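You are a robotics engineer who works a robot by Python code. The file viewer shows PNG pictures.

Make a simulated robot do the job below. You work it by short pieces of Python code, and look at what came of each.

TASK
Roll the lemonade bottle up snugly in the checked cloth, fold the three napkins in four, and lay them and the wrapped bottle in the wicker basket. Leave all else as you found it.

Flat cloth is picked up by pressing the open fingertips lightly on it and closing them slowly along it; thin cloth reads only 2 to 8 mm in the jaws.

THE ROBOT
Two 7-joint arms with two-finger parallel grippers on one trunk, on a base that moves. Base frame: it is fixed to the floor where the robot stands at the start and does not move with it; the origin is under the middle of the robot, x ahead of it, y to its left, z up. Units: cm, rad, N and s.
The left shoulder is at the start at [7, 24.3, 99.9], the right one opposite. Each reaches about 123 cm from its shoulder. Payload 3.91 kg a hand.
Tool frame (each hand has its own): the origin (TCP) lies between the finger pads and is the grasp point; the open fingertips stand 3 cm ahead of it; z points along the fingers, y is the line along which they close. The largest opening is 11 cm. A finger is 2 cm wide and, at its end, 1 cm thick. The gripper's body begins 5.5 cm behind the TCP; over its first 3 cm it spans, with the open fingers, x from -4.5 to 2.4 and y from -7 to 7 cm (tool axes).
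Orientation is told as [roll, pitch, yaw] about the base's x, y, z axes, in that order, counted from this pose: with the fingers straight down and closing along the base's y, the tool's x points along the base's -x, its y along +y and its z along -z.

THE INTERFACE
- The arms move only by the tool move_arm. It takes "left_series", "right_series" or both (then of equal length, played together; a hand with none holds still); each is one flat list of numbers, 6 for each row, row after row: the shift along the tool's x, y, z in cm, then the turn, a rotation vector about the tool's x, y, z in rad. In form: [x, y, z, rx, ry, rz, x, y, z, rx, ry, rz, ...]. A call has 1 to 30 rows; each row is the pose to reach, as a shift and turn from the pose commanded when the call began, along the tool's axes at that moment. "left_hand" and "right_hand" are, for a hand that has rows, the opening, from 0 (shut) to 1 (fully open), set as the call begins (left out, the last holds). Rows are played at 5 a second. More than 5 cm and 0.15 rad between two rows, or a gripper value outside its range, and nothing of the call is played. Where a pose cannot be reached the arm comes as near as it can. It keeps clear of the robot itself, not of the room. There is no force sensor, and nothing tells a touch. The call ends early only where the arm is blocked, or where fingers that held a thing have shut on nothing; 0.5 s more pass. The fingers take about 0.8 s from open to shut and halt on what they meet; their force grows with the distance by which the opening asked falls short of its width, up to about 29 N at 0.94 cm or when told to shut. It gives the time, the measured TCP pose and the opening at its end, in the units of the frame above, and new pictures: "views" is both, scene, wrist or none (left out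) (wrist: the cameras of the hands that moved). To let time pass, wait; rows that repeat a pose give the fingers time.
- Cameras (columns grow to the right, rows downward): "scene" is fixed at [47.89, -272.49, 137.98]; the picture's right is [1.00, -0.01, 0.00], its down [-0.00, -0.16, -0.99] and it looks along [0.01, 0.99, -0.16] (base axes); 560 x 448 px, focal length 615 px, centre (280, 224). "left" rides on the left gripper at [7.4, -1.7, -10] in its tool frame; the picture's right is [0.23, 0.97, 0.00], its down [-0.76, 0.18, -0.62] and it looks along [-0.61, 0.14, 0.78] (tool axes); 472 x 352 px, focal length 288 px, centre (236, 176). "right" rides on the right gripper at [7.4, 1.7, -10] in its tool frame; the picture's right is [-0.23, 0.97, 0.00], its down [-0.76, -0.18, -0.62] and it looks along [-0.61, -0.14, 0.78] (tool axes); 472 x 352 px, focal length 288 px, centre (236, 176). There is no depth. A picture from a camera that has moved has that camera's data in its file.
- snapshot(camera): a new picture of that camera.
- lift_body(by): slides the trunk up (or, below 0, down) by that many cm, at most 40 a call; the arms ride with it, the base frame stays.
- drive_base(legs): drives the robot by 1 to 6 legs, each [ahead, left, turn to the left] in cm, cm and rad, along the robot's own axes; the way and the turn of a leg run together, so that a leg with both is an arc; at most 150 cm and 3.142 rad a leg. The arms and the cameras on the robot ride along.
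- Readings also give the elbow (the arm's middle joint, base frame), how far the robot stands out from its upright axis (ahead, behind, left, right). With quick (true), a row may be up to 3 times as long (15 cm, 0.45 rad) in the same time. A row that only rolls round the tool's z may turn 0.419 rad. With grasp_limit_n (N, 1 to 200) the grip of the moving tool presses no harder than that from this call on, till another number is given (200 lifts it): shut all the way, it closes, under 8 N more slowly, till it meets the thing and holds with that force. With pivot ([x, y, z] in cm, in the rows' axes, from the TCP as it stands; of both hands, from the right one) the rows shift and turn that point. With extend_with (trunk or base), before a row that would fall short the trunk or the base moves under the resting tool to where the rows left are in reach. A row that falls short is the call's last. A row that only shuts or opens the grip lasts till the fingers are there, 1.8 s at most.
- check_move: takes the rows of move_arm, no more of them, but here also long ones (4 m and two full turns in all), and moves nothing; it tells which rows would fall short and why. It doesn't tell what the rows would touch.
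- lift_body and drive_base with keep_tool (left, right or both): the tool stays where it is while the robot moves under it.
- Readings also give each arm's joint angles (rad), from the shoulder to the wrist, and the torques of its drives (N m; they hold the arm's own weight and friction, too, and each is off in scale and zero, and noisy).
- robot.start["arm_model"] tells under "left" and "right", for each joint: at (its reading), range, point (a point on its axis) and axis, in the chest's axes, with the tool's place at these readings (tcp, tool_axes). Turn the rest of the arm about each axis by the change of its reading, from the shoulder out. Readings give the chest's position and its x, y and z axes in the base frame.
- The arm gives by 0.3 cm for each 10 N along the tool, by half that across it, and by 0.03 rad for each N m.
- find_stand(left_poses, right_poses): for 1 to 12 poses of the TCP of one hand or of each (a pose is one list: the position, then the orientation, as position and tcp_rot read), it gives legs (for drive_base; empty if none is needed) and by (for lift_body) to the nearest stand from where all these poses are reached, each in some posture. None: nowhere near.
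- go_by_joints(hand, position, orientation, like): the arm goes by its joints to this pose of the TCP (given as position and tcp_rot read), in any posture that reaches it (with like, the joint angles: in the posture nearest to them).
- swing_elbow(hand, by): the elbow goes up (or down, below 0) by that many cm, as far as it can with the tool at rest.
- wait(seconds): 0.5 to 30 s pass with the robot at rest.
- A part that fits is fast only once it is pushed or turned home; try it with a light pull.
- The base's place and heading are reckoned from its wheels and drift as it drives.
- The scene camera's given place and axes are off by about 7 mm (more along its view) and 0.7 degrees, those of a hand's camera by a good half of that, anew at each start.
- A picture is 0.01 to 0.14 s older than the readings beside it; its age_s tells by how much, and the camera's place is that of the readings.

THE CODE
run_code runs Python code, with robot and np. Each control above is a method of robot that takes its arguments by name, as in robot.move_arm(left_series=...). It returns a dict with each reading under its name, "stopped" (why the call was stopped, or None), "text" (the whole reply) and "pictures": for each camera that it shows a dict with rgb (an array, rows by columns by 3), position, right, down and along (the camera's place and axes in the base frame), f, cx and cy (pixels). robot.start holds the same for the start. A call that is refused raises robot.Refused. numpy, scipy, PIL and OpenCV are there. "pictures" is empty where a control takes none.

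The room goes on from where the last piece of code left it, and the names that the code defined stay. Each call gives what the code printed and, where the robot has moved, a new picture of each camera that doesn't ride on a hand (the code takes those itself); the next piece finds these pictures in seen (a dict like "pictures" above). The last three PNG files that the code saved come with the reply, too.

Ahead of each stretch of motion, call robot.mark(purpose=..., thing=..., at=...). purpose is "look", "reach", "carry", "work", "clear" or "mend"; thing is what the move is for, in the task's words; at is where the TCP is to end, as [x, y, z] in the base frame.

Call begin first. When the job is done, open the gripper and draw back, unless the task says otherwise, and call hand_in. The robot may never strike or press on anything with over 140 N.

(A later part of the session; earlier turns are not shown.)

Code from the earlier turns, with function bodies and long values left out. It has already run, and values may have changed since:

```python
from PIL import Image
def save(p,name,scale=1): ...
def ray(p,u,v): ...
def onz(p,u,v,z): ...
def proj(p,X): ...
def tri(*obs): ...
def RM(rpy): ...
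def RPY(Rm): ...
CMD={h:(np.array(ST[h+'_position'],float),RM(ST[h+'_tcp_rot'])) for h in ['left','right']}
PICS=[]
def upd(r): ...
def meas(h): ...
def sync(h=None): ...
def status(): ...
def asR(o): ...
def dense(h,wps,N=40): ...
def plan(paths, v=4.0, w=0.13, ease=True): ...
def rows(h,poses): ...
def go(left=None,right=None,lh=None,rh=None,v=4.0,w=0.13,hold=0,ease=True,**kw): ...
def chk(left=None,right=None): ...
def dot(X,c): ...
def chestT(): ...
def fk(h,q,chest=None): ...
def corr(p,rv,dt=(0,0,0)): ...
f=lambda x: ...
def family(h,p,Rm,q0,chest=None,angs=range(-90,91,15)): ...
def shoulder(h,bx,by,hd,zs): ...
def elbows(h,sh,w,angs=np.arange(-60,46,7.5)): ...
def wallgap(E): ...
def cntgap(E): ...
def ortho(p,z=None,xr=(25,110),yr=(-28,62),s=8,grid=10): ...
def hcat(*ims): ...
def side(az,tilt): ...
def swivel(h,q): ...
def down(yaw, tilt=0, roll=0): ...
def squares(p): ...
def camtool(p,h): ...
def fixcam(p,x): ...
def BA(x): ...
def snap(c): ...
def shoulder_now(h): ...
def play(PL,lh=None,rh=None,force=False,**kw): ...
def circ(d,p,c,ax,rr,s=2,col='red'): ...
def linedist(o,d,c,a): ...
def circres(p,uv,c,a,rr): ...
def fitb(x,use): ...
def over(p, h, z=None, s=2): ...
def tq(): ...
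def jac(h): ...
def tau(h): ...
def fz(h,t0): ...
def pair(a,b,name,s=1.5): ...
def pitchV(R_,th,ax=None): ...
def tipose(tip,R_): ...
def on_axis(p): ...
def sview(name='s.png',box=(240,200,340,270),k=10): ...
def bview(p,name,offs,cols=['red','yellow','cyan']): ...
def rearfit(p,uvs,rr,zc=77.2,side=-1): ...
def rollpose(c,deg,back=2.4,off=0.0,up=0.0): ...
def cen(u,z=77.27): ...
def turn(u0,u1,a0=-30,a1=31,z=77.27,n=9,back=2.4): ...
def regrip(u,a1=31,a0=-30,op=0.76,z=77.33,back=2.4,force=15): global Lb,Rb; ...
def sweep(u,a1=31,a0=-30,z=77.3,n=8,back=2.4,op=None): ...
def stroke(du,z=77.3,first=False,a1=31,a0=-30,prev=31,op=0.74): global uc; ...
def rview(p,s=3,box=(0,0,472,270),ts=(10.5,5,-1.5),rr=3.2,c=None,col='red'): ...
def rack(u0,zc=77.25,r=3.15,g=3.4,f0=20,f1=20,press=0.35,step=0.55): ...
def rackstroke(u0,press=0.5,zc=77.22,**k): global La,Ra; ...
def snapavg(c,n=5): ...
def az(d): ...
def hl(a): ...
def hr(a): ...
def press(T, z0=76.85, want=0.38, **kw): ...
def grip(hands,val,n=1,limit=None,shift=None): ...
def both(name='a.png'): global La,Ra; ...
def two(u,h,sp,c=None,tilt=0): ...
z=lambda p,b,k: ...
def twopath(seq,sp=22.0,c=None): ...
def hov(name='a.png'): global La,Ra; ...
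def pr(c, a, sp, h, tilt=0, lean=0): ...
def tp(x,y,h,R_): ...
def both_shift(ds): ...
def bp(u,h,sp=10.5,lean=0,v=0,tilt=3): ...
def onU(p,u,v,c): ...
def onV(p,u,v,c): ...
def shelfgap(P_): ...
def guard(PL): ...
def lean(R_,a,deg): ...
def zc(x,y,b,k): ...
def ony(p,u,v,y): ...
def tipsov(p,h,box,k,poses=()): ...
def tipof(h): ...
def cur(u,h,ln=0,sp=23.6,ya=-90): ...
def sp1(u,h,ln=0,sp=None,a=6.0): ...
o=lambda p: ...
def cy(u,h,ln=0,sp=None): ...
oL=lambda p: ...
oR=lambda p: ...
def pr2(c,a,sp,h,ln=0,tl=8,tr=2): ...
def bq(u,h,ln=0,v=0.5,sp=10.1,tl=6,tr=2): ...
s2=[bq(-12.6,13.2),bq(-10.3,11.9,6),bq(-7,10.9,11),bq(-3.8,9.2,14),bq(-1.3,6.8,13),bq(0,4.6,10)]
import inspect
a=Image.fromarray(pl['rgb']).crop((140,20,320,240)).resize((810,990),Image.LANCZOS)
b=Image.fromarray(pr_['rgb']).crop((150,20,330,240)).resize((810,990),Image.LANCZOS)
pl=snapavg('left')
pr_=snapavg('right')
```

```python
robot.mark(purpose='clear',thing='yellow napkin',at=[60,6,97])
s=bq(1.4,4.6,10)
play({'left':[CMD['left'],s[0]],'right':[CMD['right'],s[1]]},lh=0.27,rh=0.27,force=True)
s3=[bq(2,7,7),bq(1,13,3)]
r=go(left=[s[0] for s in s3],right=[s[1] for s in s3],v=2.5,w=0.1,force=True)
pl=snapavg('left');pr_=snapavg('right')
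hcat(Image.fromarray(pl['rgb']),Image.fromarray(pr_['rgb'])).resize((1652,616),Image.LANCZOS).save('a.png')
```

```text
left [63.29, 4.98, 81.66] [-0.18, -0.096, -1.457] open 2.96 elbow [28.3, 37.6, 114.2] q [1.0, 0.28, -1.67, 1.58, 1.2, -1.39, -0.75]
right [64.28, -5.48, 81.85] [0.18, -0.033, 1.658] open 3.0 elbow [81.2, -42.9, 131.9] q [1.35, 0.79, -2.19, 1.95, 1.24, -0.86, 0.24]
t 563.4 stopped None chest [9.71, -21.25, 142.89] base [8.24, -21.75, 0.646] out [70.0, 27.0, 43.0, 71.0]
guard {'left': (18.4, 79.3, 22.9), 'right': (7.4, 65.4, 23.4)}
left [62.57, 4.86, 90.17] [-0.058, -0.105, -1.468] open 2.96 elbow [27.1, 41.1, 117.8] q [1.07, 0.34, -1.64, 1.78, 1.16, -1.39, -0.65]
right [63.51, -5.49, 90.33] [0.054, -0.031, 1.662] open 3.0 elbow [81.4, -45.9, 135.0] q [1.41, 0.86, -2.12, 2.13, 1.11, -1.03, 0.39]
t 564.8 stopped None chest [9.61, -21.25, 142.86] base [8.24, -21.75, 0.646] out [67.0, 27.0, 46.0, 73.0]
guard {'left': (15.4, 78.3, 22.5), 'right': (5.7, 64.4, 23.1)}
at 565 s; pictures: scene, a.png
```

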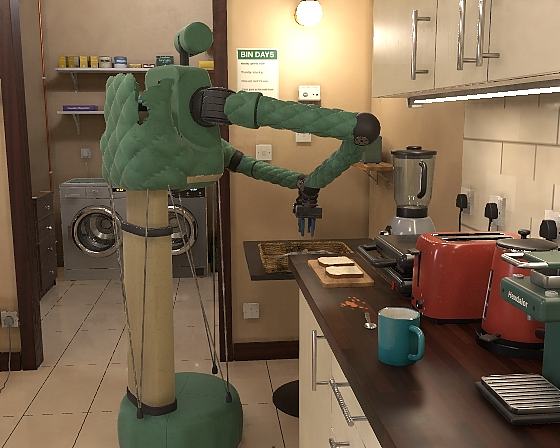

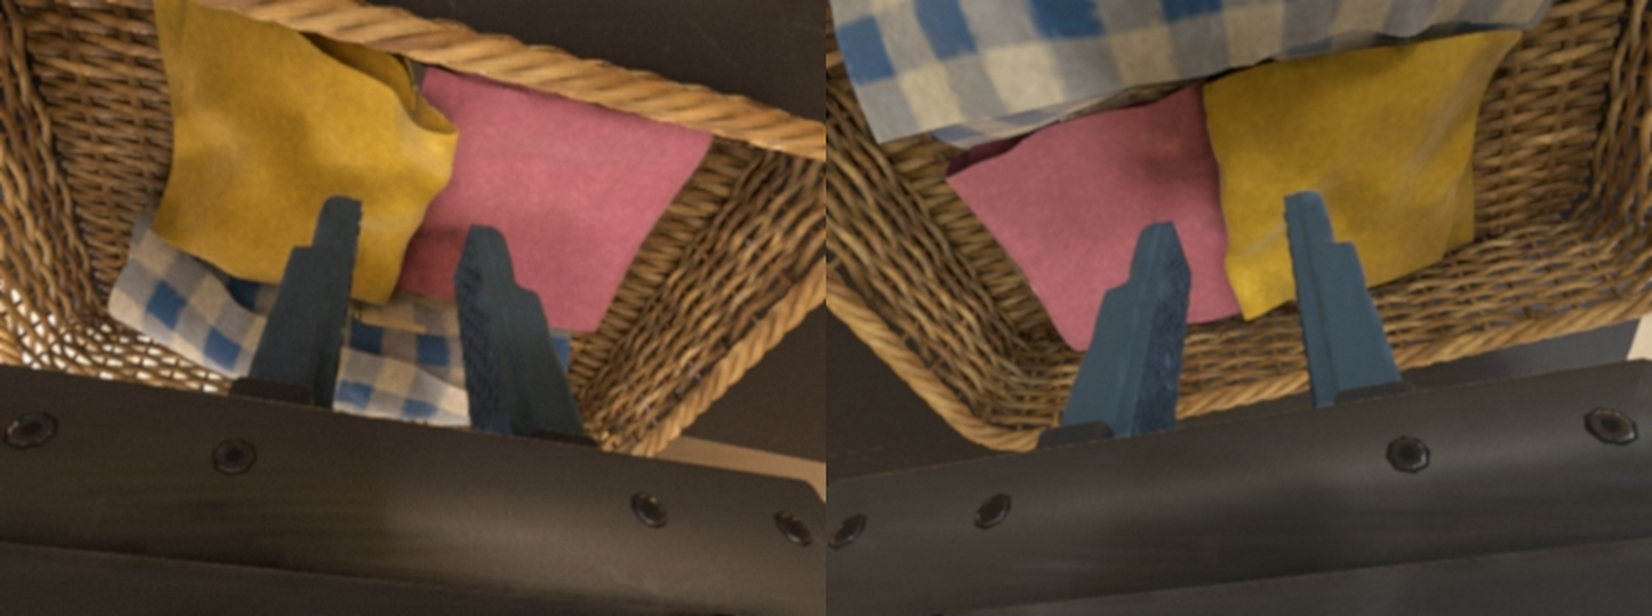

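```python
a=ortho(pl,z=76.3,xr=(42,82),yr=(-20,14),s=22,grid=5);b=ortho(pr_,z=76.3,xr=(42,82),yr=(-20,14),s=22,grid=5)
hcat(a,b).save('a.png')
z(pl,(70,0,290,190),5).save('b.png')
z(pr_,(190,0,410,200),5).save('c.png')
```

```text
at 565 s; pictures: a.png, b.png, c.png
```

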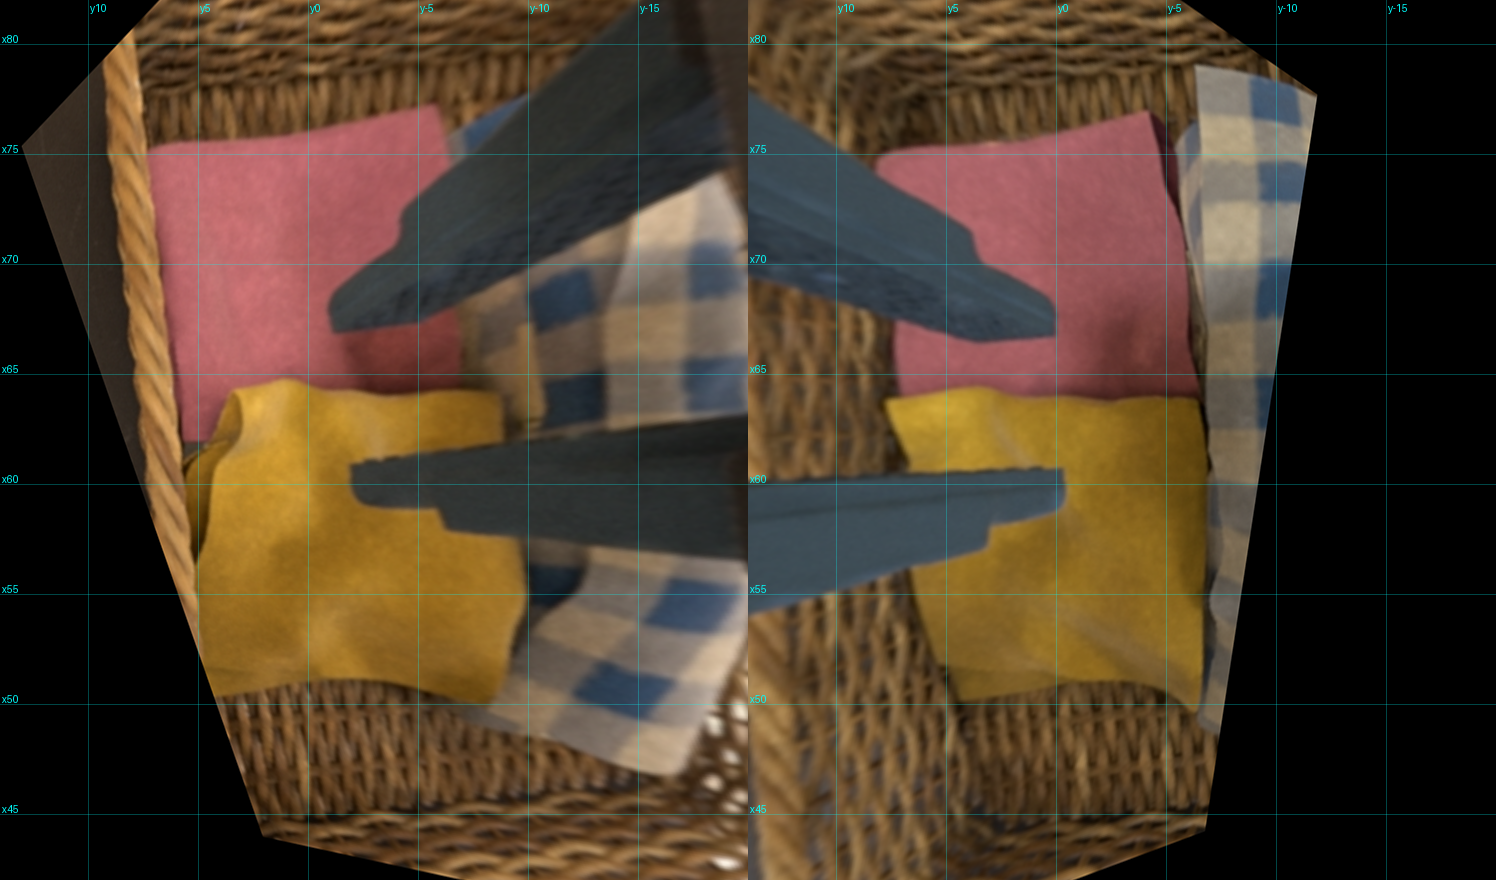

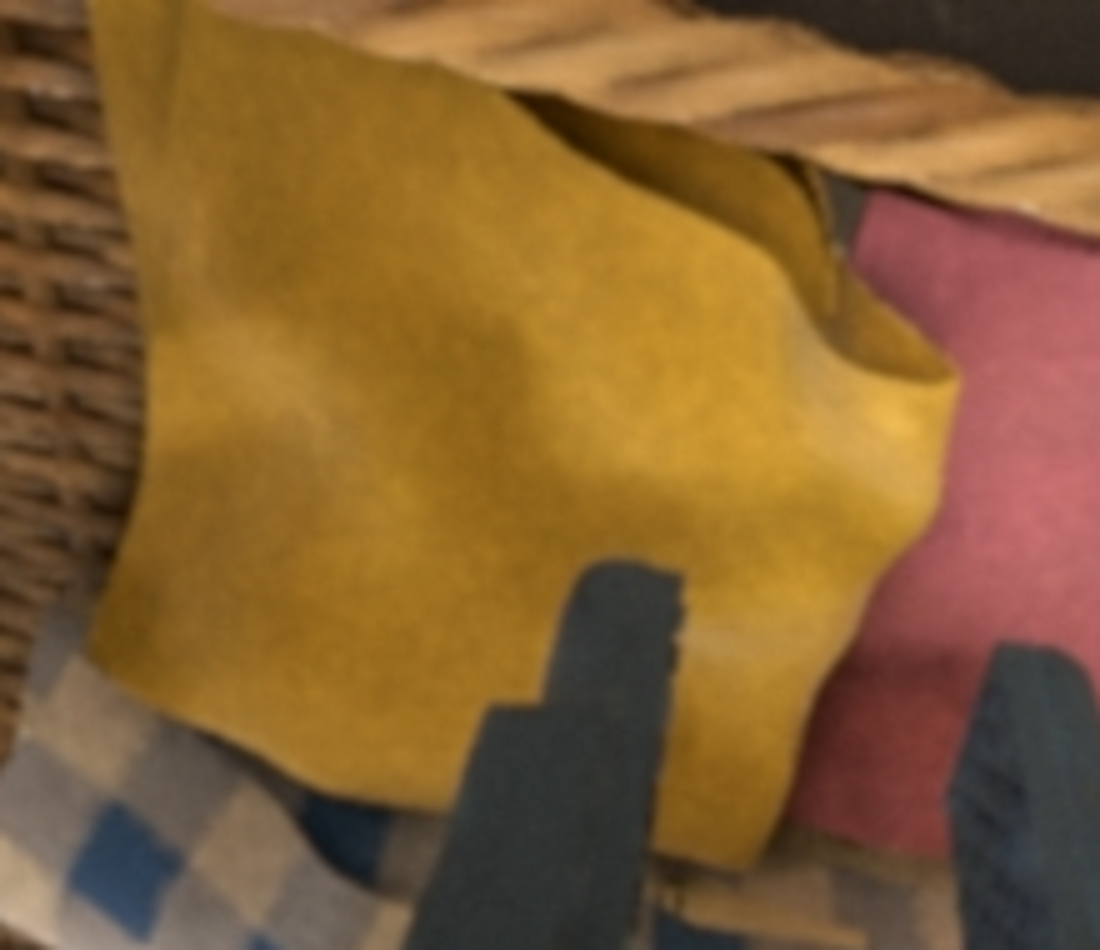

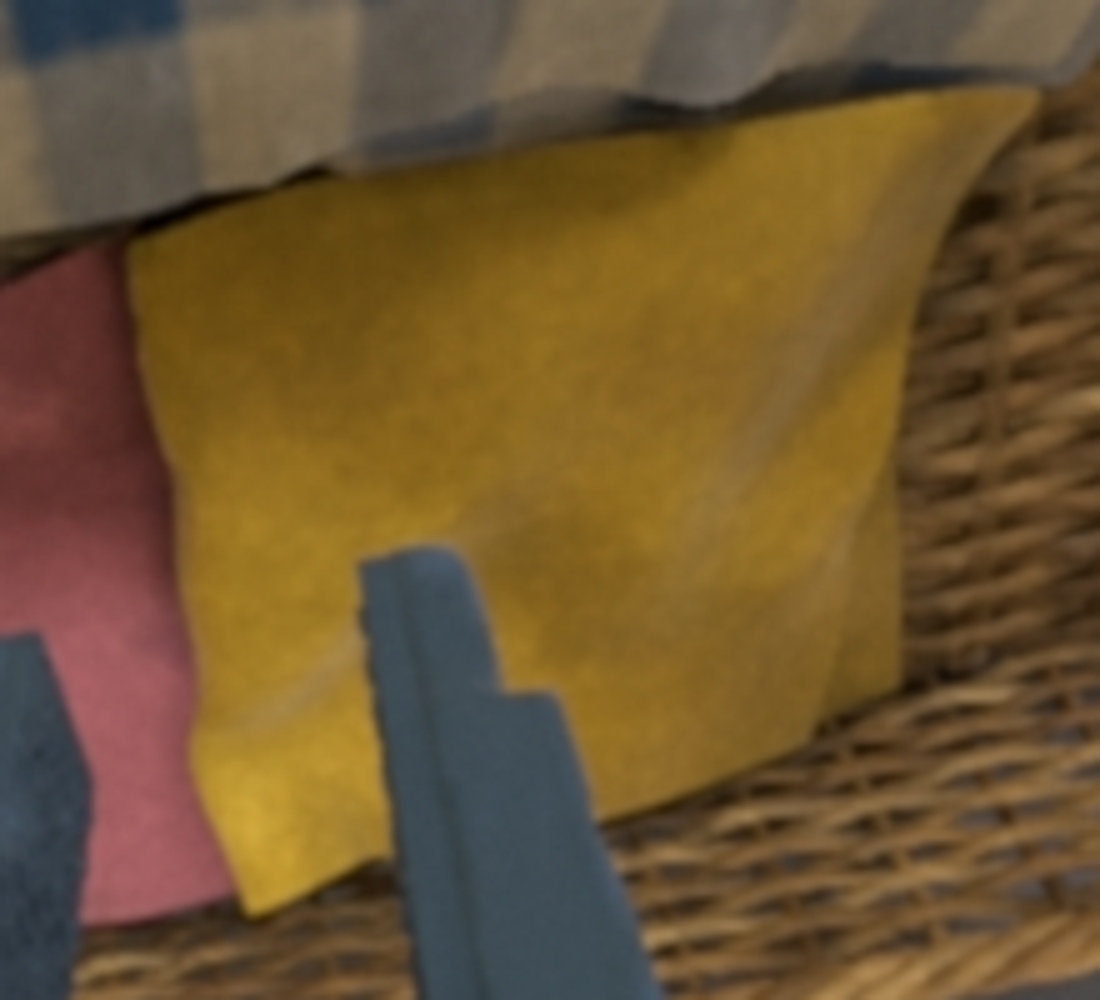

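```python
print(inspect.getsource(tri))
def T(a,b):
    try: return tri([(pl,*a),(pr_,*b)])
    except Exception as e: return tri(pl,a,pr_,b)
print('spine open corner',T((70+950/5,378/5),(190+250/5,912/5)))
print('spine crease corner',T((70+745/5,868/5),(190+130/5,250/5)))
print('free crease corner',T((70+88/5,655/5),(190+1035/5,92/5)))
```

```text
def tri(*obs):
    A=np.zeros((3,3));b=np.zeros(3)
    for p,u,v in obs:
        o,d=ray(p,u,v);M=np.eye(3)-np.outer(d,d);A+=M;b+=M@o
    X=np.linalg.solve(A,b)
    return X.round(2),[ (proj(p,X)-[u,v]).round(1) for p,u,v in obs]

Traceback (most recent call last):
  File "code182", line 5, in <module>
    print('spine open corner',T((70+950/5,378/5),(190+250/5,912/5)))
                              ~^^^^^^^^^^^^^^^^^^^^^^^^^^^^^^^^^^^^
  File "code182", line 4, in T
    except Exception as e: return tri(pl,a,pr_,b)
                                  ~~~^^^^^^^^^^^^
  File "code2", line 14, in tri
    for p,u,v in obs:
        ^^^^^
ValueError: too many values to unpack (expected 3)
at 565 s; pictures: none, as the robot has not moved
```

```python
import types
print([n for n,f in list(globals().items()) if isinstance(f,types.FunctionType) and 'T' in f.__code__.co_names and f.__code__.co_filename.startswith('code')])
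def tr2(a,b): return tri((pl,*a),(pr_,*b))
print('spine open corner',tr2((70+950/5,378/5),(190+250/5,912/5)))
print('spine crease corner',tr2((70+745/5,868/5),(190+130/5,250/5)))
print('free crease corner',tr2((70+88/5,655/5),(190+1035/5,92/5)))
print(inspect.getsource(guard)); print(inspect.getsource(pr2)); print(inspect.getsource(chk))
```

```text
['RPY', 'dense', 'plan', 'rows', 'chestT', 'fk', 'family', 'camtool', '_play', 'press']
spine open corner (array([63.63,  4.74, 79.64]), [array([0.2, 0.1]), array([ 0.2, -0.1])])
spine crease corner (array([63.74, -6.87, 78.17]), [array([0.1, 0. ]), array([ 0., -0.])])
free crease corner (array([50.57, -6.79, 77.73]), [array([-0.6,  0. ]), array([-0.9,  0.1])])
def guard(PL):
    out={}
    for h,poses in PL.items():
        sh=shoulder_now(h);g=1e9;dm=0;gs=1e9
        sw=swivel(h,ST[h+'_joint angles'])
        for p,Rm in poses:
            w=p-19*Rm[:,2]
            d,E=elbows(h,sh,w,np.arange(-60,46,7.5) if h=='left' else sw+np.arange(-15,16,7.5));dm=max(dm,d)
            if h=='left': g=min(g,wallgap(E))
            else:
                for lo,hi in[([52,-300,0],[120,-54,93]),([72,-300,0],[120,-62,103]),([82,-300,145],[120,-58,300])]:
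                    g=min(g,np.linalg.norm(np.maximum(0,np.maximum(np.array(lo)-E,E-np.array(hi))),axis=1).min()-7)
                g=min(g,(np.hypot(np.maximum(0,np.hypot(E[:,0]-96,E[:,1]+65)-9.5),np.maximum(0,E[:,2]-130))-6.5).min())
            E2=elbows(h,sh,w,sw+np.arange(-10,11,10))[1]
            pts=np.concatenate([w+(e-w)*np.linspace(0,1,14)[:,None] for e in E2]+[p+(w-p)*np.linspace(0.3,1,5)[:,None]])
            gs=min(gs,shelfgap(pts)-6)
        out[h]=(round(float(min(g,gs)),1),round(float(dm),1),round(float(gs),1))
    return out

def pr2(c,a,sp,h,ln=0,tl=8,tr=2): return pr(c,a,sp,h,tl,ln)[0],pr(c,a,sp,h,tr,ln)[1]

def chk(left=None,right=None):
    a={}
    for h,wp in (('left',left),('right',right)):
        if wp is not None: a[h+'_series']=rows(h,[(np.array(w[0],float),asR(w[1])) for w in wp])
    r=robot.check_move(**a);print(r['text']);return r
at 565 s; pictures: none, as the robot has not moved
```

```python
import dis
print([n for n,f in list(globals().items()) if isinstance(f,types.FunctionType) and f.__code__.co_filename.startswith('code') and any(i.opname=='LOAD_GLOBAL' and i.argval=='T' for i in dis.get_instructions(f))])
Lp=[(950,378),(880,372),(820,330),(770,255),(690,210),(600,165),(520,100),(440,65),(320,35)]
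Rp=np.array([(250,912),(310,885),(375,858),(480,845),(600,820),(700,785),(815,738),(900,690)])
Rd=np.concatenate([np.linspace(a,b,30) for a,b in zip(Rp[:-1],Rp[1:])])
for a in Lp:
    res=[tr2((70+a[0]/5,a[1]/5),(190+b[0]/5,b[1]/5)) for b in Rd]
    e=[np.linalg.norm(r[1][0])+np.linalg.norm(r[1][1]) for r in res];i=int(np.argmin(e));print(a,res[i][0],round(e[i],2))
for zz in (76,77,78): print(zz,onz(pl,70+810/5,170/5,zz).round(1),onz(pl,70+835/5,300/5,zz).round(1),onz(pl,70+870/5,192/5,zz).round(1))
```

```text
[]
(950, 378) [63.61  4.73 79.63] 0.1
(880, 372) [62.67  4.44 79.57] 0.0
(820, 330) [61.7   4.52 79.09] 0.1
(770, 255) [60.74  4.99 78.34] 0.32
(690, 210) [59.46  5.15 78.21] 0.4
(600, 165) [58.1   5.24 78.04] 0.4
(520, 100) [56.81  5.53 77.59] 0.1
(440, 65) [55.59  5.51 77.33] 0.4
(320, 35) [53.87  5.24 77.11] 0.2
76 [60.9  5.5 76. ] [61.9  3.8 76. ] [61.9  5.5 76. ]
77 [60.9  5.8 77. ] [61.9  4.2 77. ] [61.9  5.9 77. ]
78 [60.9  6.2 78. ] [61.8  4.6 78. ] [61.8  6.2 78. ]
at 565 s; pictures: none, as the robot has not moved
```

```python
for s4 in ([bq(-3,21,0,v=0,sp=15,tl=4,tr=2),bq(-9,29,0,v=-2,sp=24,tl=0,tr=0)],[bq(-3,21,0,v=-1,sp=15,tl=4,tr=2),bq(-9,28,0,v=-4,sp=22,tl=0,tr=0)]):
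    PL=plan({'left':[s[0] for s in s4],'right':[s[1] for s in s4]},3,0.1,True)
    print(guard(PL),[np.round(x[0],1) for x in s4[-1]])
    chk([s[0] for s in s4],[s[1] for s in s4])
```

```text
{'left': (8.0, 70.9, 24.2), 'right': (-3.7, 56.6, 23.8)} [array([ 52.1,   8.1, 106.1]), array([ 54.4, -15.8, 106.1])]
right hand would fall short: row 2 (row 2: joint 4 at its end (1 is at the shoulder); short by 1.9 cm and 0.0 rad; the last pose is in reach with the trunk moved by 5.0 cm; with extend_with the robot looks for a place from which the rows are in reach)
{'left': (9.7, 71.0, 24.2), 'right': (-3.8, 56.6, 23.9)} [array([ 52.4,   5.1, 105.1]), array([ 54.5, -16.8, 105.1])]
right hand would fall short: row 2 (row 2: joint 4 at its end (1 is at the shoulder); short by 1.9 cm and 0.0 rad; the last pose is in reach with the trunk moved by 5.0 cm; with extend_with the robot looks for a place from which the rows are in reach)
at 565 s; pictures: scene
```

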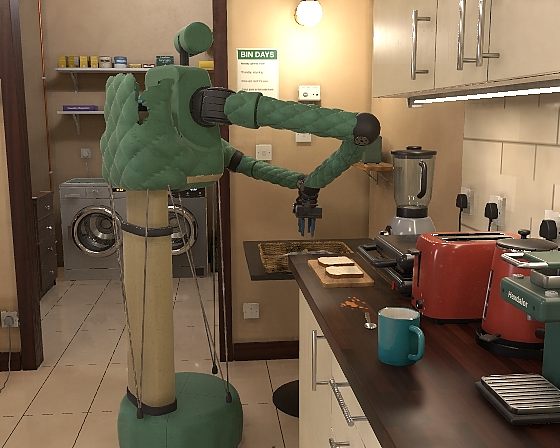

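```python
for s4 in ([bq(0,20,0,v=3,sp=12,tl=4,tr=2),bq(-1,27,0,v=9,sp=16,tl=0,tr=0)],[bq(0,20,0,v=4,sp=12,tl=4,tr=2),bq(0,27,0,v=12,sp=16,tl=0,tr=0)],[bq(1,20,0,v=3,sp=12,tl=4,tr=2),bq(2,28,0,v=8,sp=14,tl=0,tr=0)]):
    PL=plan({'left':[s[0] for s in s4],'right':[s[1] for s in s4]},3,0.1,True)
    print(guard(PL),[np.round(x[0],1) for x in s4[-1]])
    chk([s[0] for s in s4],[s[1] for s in s4])
```

```text
{'left': (7.6, 71.3, 23.8), 'right': (5.5, 57.2, 23.6)} [array([ 59.4,  15.8, 104.1]), array([ 6.090e+01, -1.000e-01,  1.041e+02])]
every row is in reach
{'left': (6.9, 71.2, 23.8), 'right': (5.9, 57.2, 23.2)} [array([ 60.1,  18.9, 104.1]), array([ 61.6,   3. , 104.1])]
every row is in reach
{'left': (9.4, 71.3, 23.4), 'right': (5.4, 57.2, 23.7)} [array([ 62.6,  14.1, 105.1]), array([ 63.9,   0.2, 105.1])]
every row is in reach
at 565 s; pictures: scene
```

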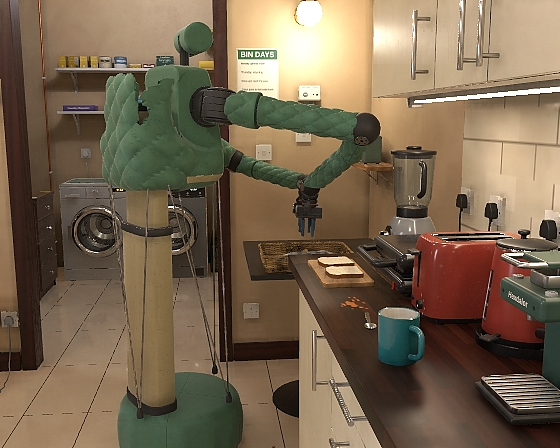

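```python
s4=[bq(0,20,0,v=3,sp=12,tl=4,tr=2),bq(-1,27,0,v=9,sp=16,tl=0,tr=0)]
robot.mark(purpose='clear',thing='wicker basket',at=[59.4,15.8,104.1])
r=go(left=[s[0] for s in s4],right=[s[1] for s in s4],lh=1,rh=1,v=3,w=0.1)
pl=snapavg('left');pr_=snapavg('right');ps=snapavg('scene')
hcat(Image.fromarray(pl['rgb']),Image.fromarray(pr_['rgb'])).resize((1888,704),Image.LANCZOS).save('a.png')
a=ortho(pl,z=77.5,xr=(38,86),yr=(-26,14),s=19,grid=5);b=ortho(pr_,z=77.5,xr=(38,86),yr=(-26,14),s=19,grid=5)
hcat(a,b).save('b.png')
p0=robot.start['pictures']['scene']
hcat(Image.fromarray(np.array(p0['rgb']).astype(np.uint8)),Image.fromarray(ps['rgb'])).resize((1792,717),Image.LANCZOS).save('c.png')
```

```text
left [59.29, 15.71, 104.18] [-0.002, 0.0, -1.473] open 11.0 elbow [21.5, 48.8, 127.2] q [1.24, 0.53, -1.57, 1.98, 1.23, -1.53, -0.66]
right [60.92, -0.0, 104.31] [0.005, 0.0, 1.662] open 11.0 elbow [82.5, -41.7, 141.5] q [1.58, 0.79, -2.01, 2.25, 1.28, -1.23, 0.49]
t 566.8 stopped None chest [9.51, -21.03, 142.84] base [8.24, -21.75, 0.646] out [70.0, 27.0, 56.0, 70.0]
guard {'left': (7.6, 71.3, 23.8), 'right': (5.5, 57.2, 23.6)}
at 567 s; pictures: scene, a.png, b.png, c.png
```

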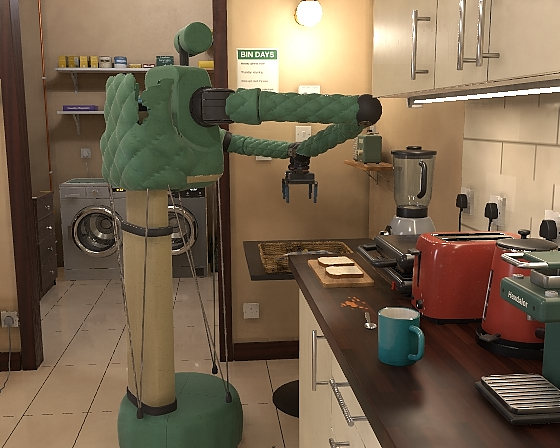

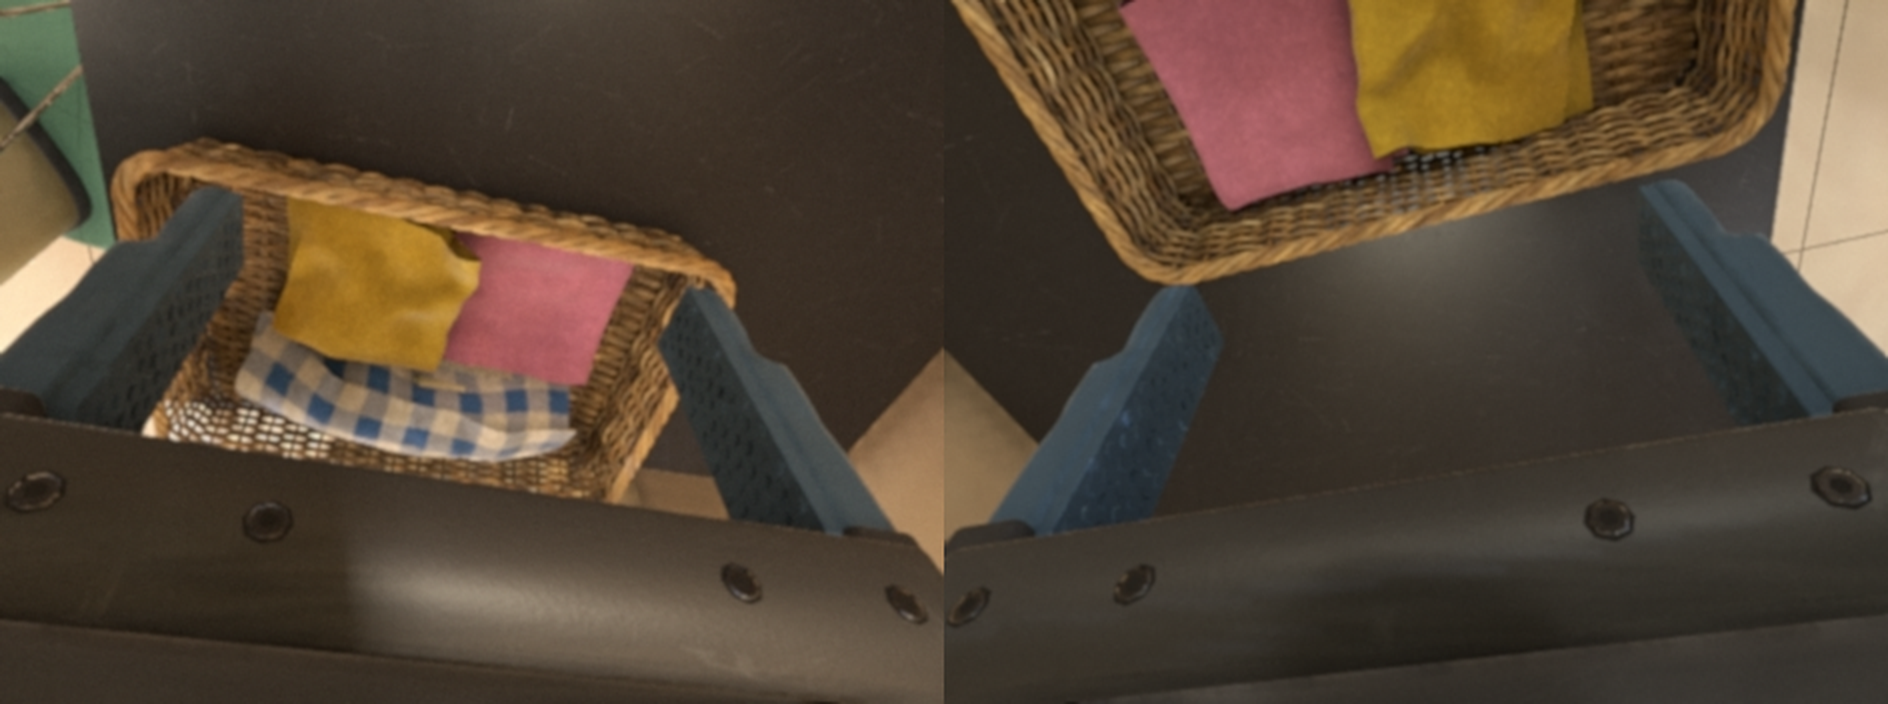

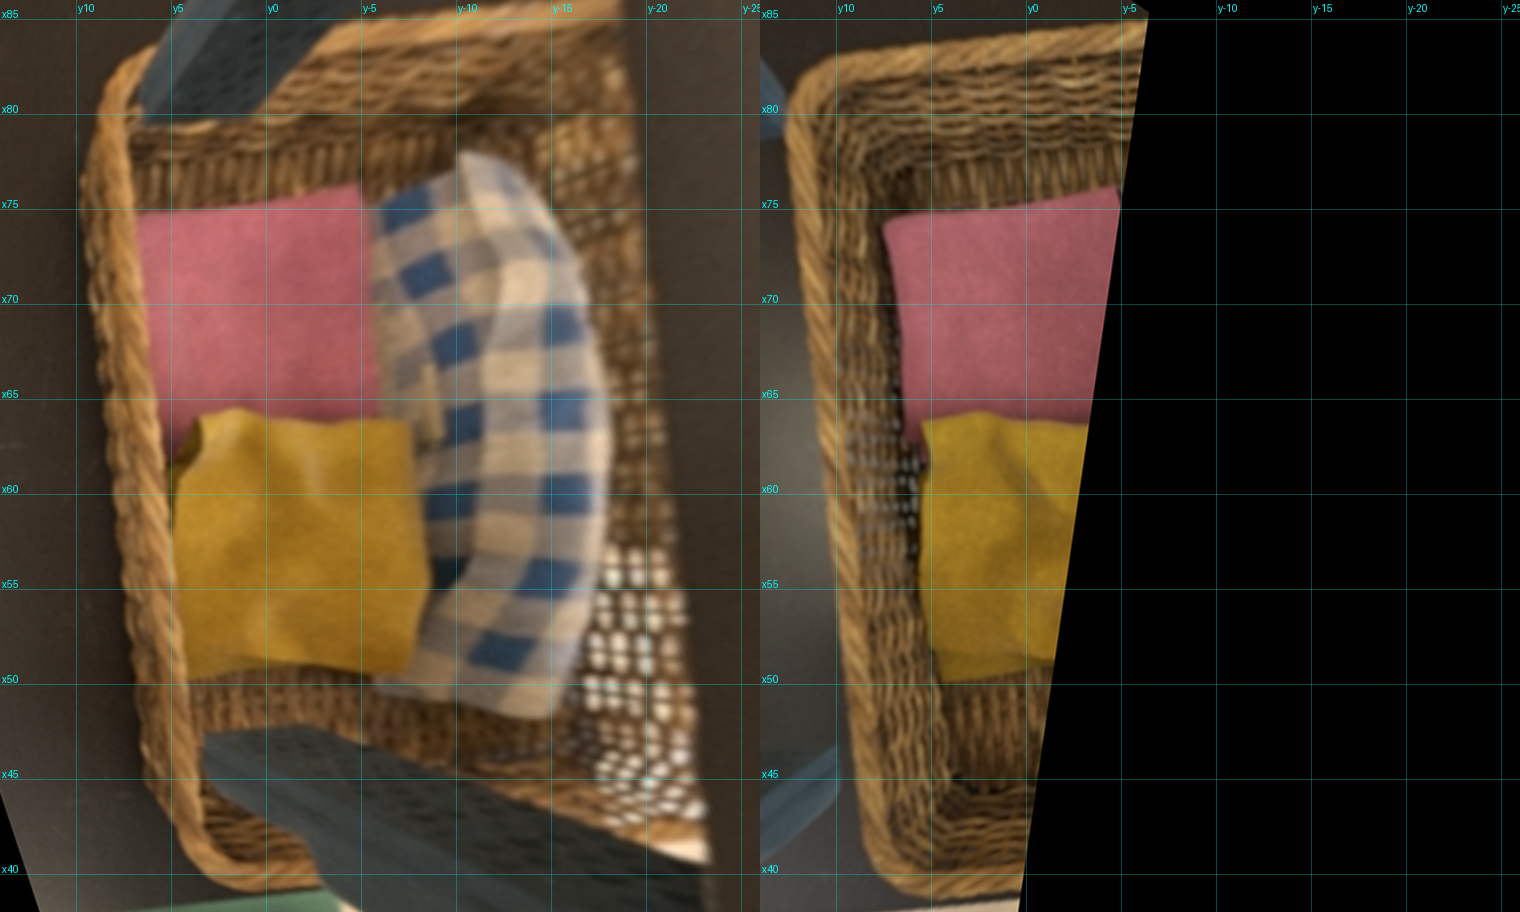

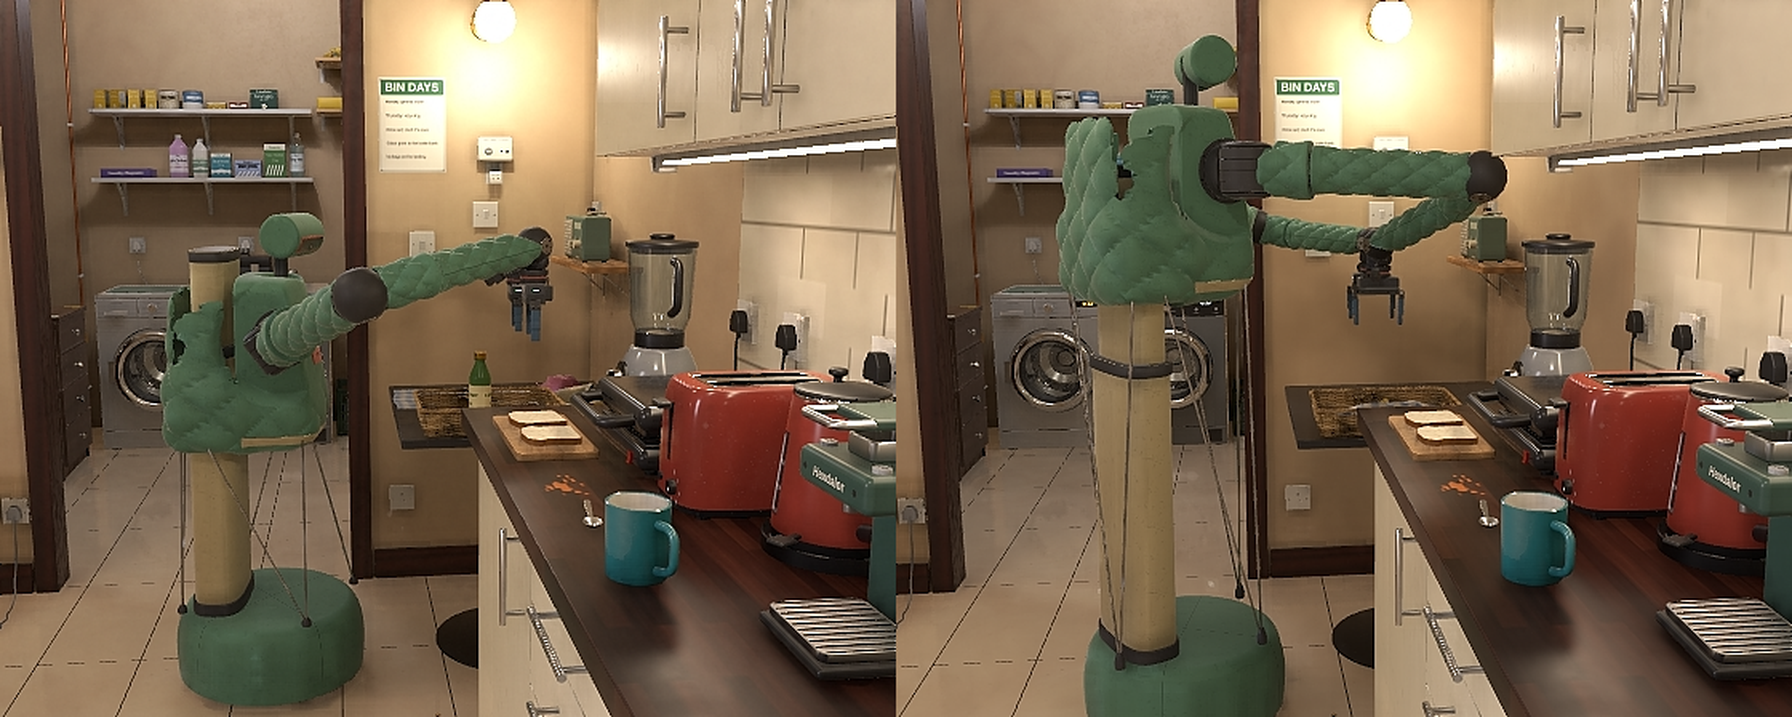

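```python
L=[p for c,p in PICS if c=='left']
ims=[]
for p in L[-14:]:
    uv=proj(p,np.array([64.5,-7.3,78.5]))
    if 30<uv[0]<440 and 20<uv[1]<250 and np.linalg.norm(np.array(p['position'])-[64.5,-7.3,78.5])<55:
        u,v=int(uv[0]),int(uv[1]); ims.append(z(p,(u-55,v-35,u+55,v+35),6)); print(np.round(p['position'],1),uv.round())
ims=ims[-6:]
o=Image.new('RGB',(660*2,420*3))
for i,m in enumerate(ims): o.paste(m,(660*(i%2),420*(i//2)))
o.save('a.png')
z(pl,(100,120,310,250),7).save('b.png')
```

```text
[ 46.7  11.7 102.3] [334. 182.]
[54.3 12.4 97.2] [311. 225.]
[60.7 13.1 99.4] [225. 181.]
[ 57.   22.9 114.1] [221. 190.]
at 567 s; pictures: a.png, b.png
```

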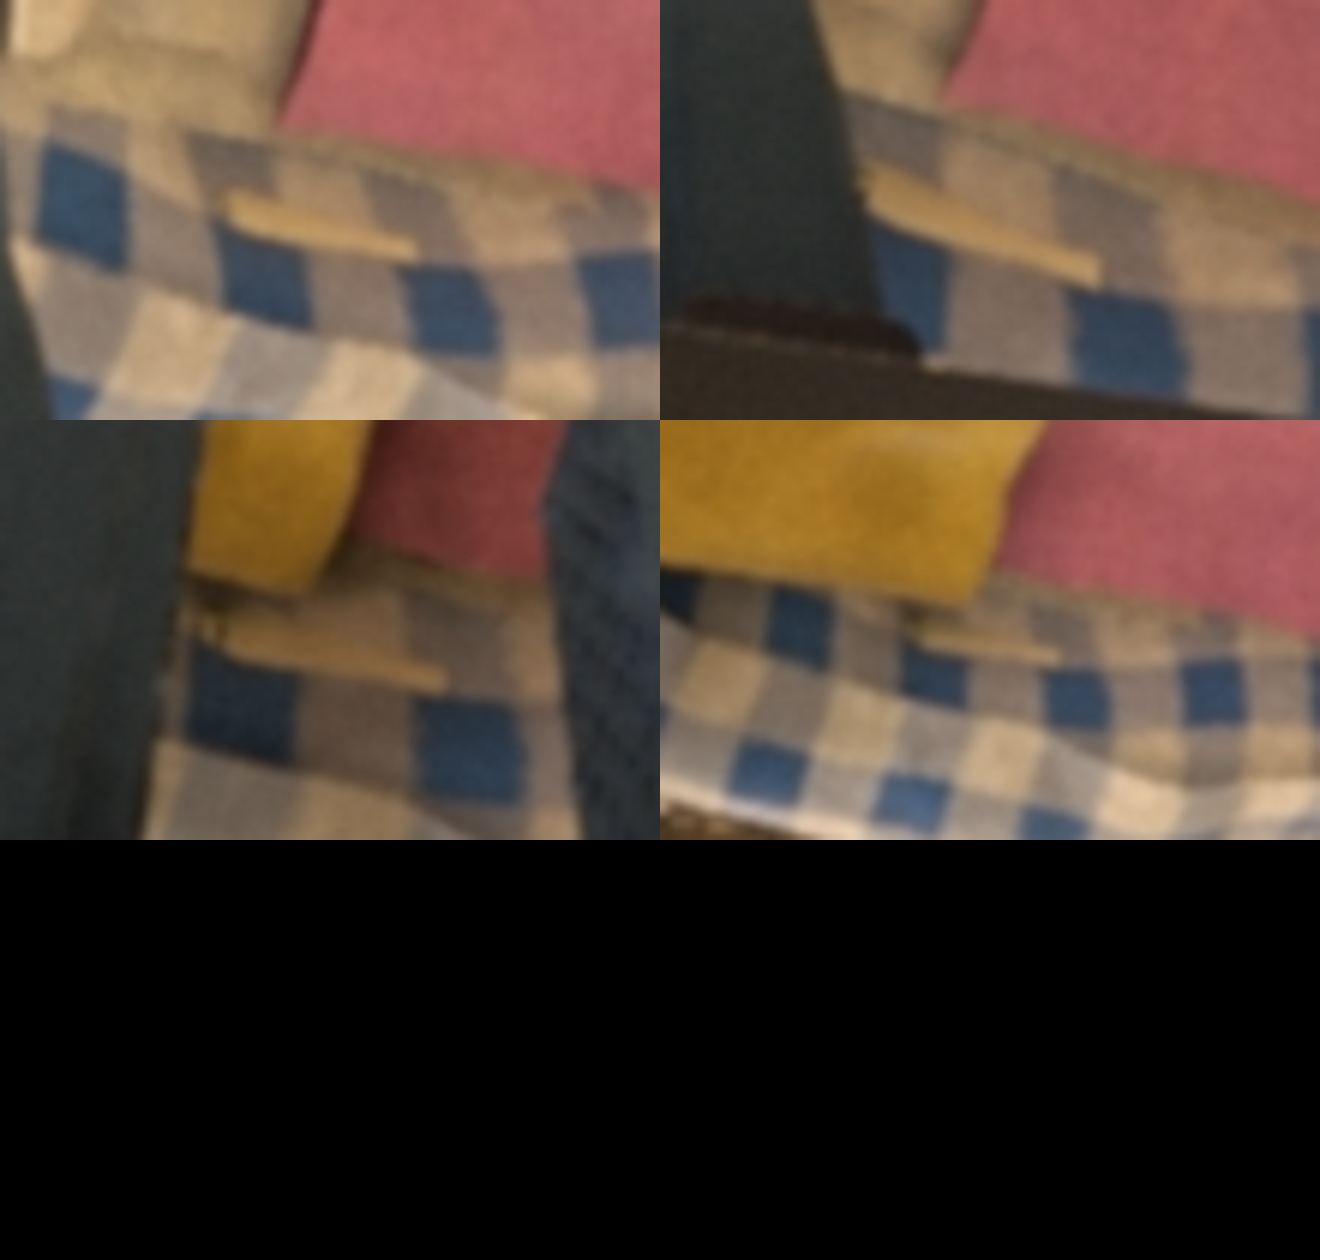

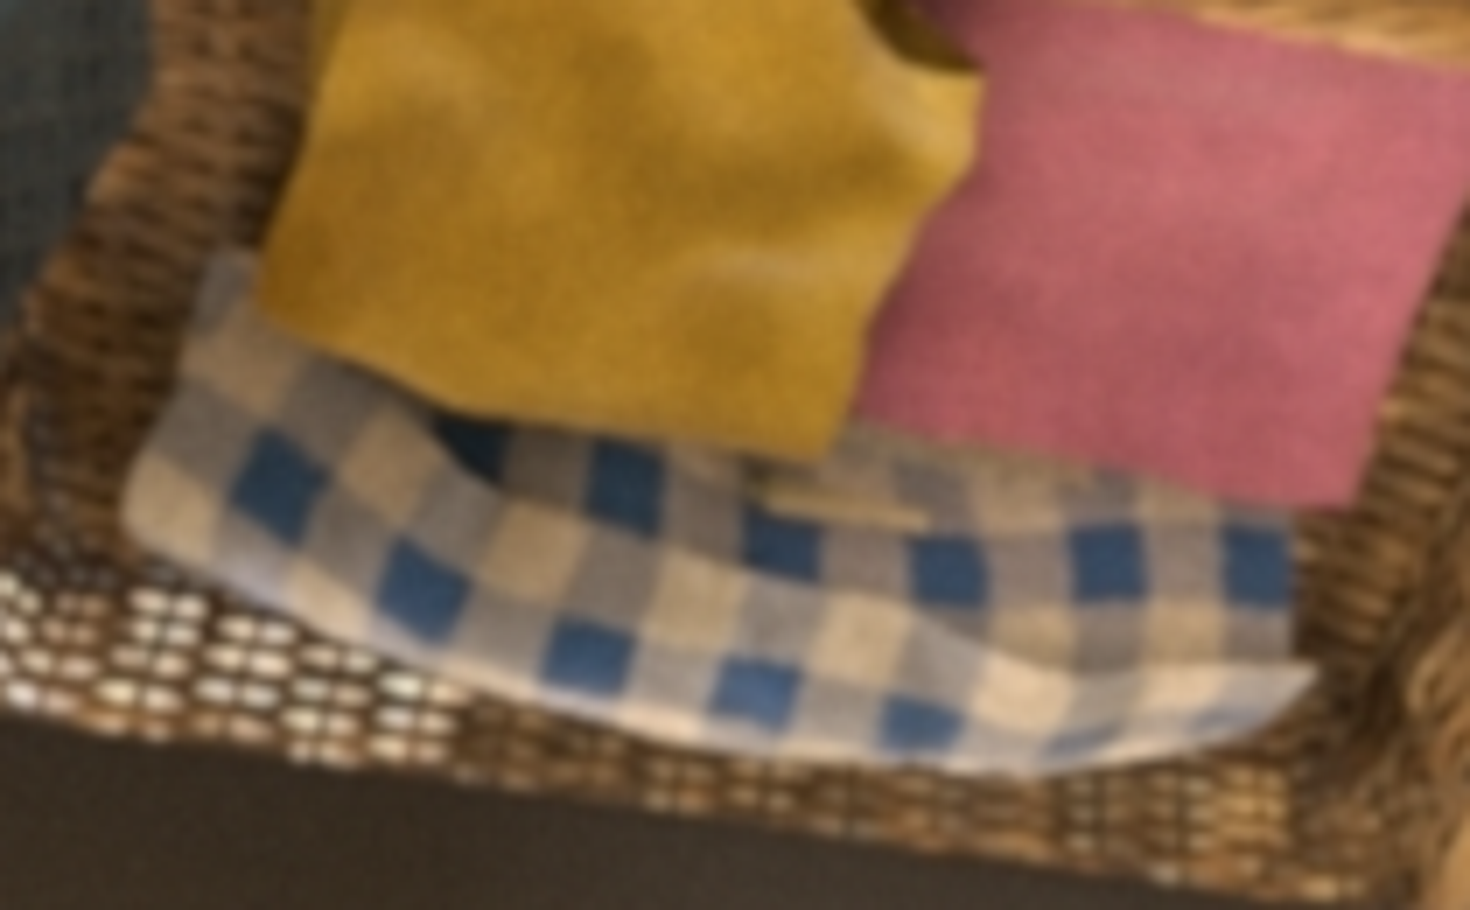

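Request:
hand_in()

```text
Handed in.
```

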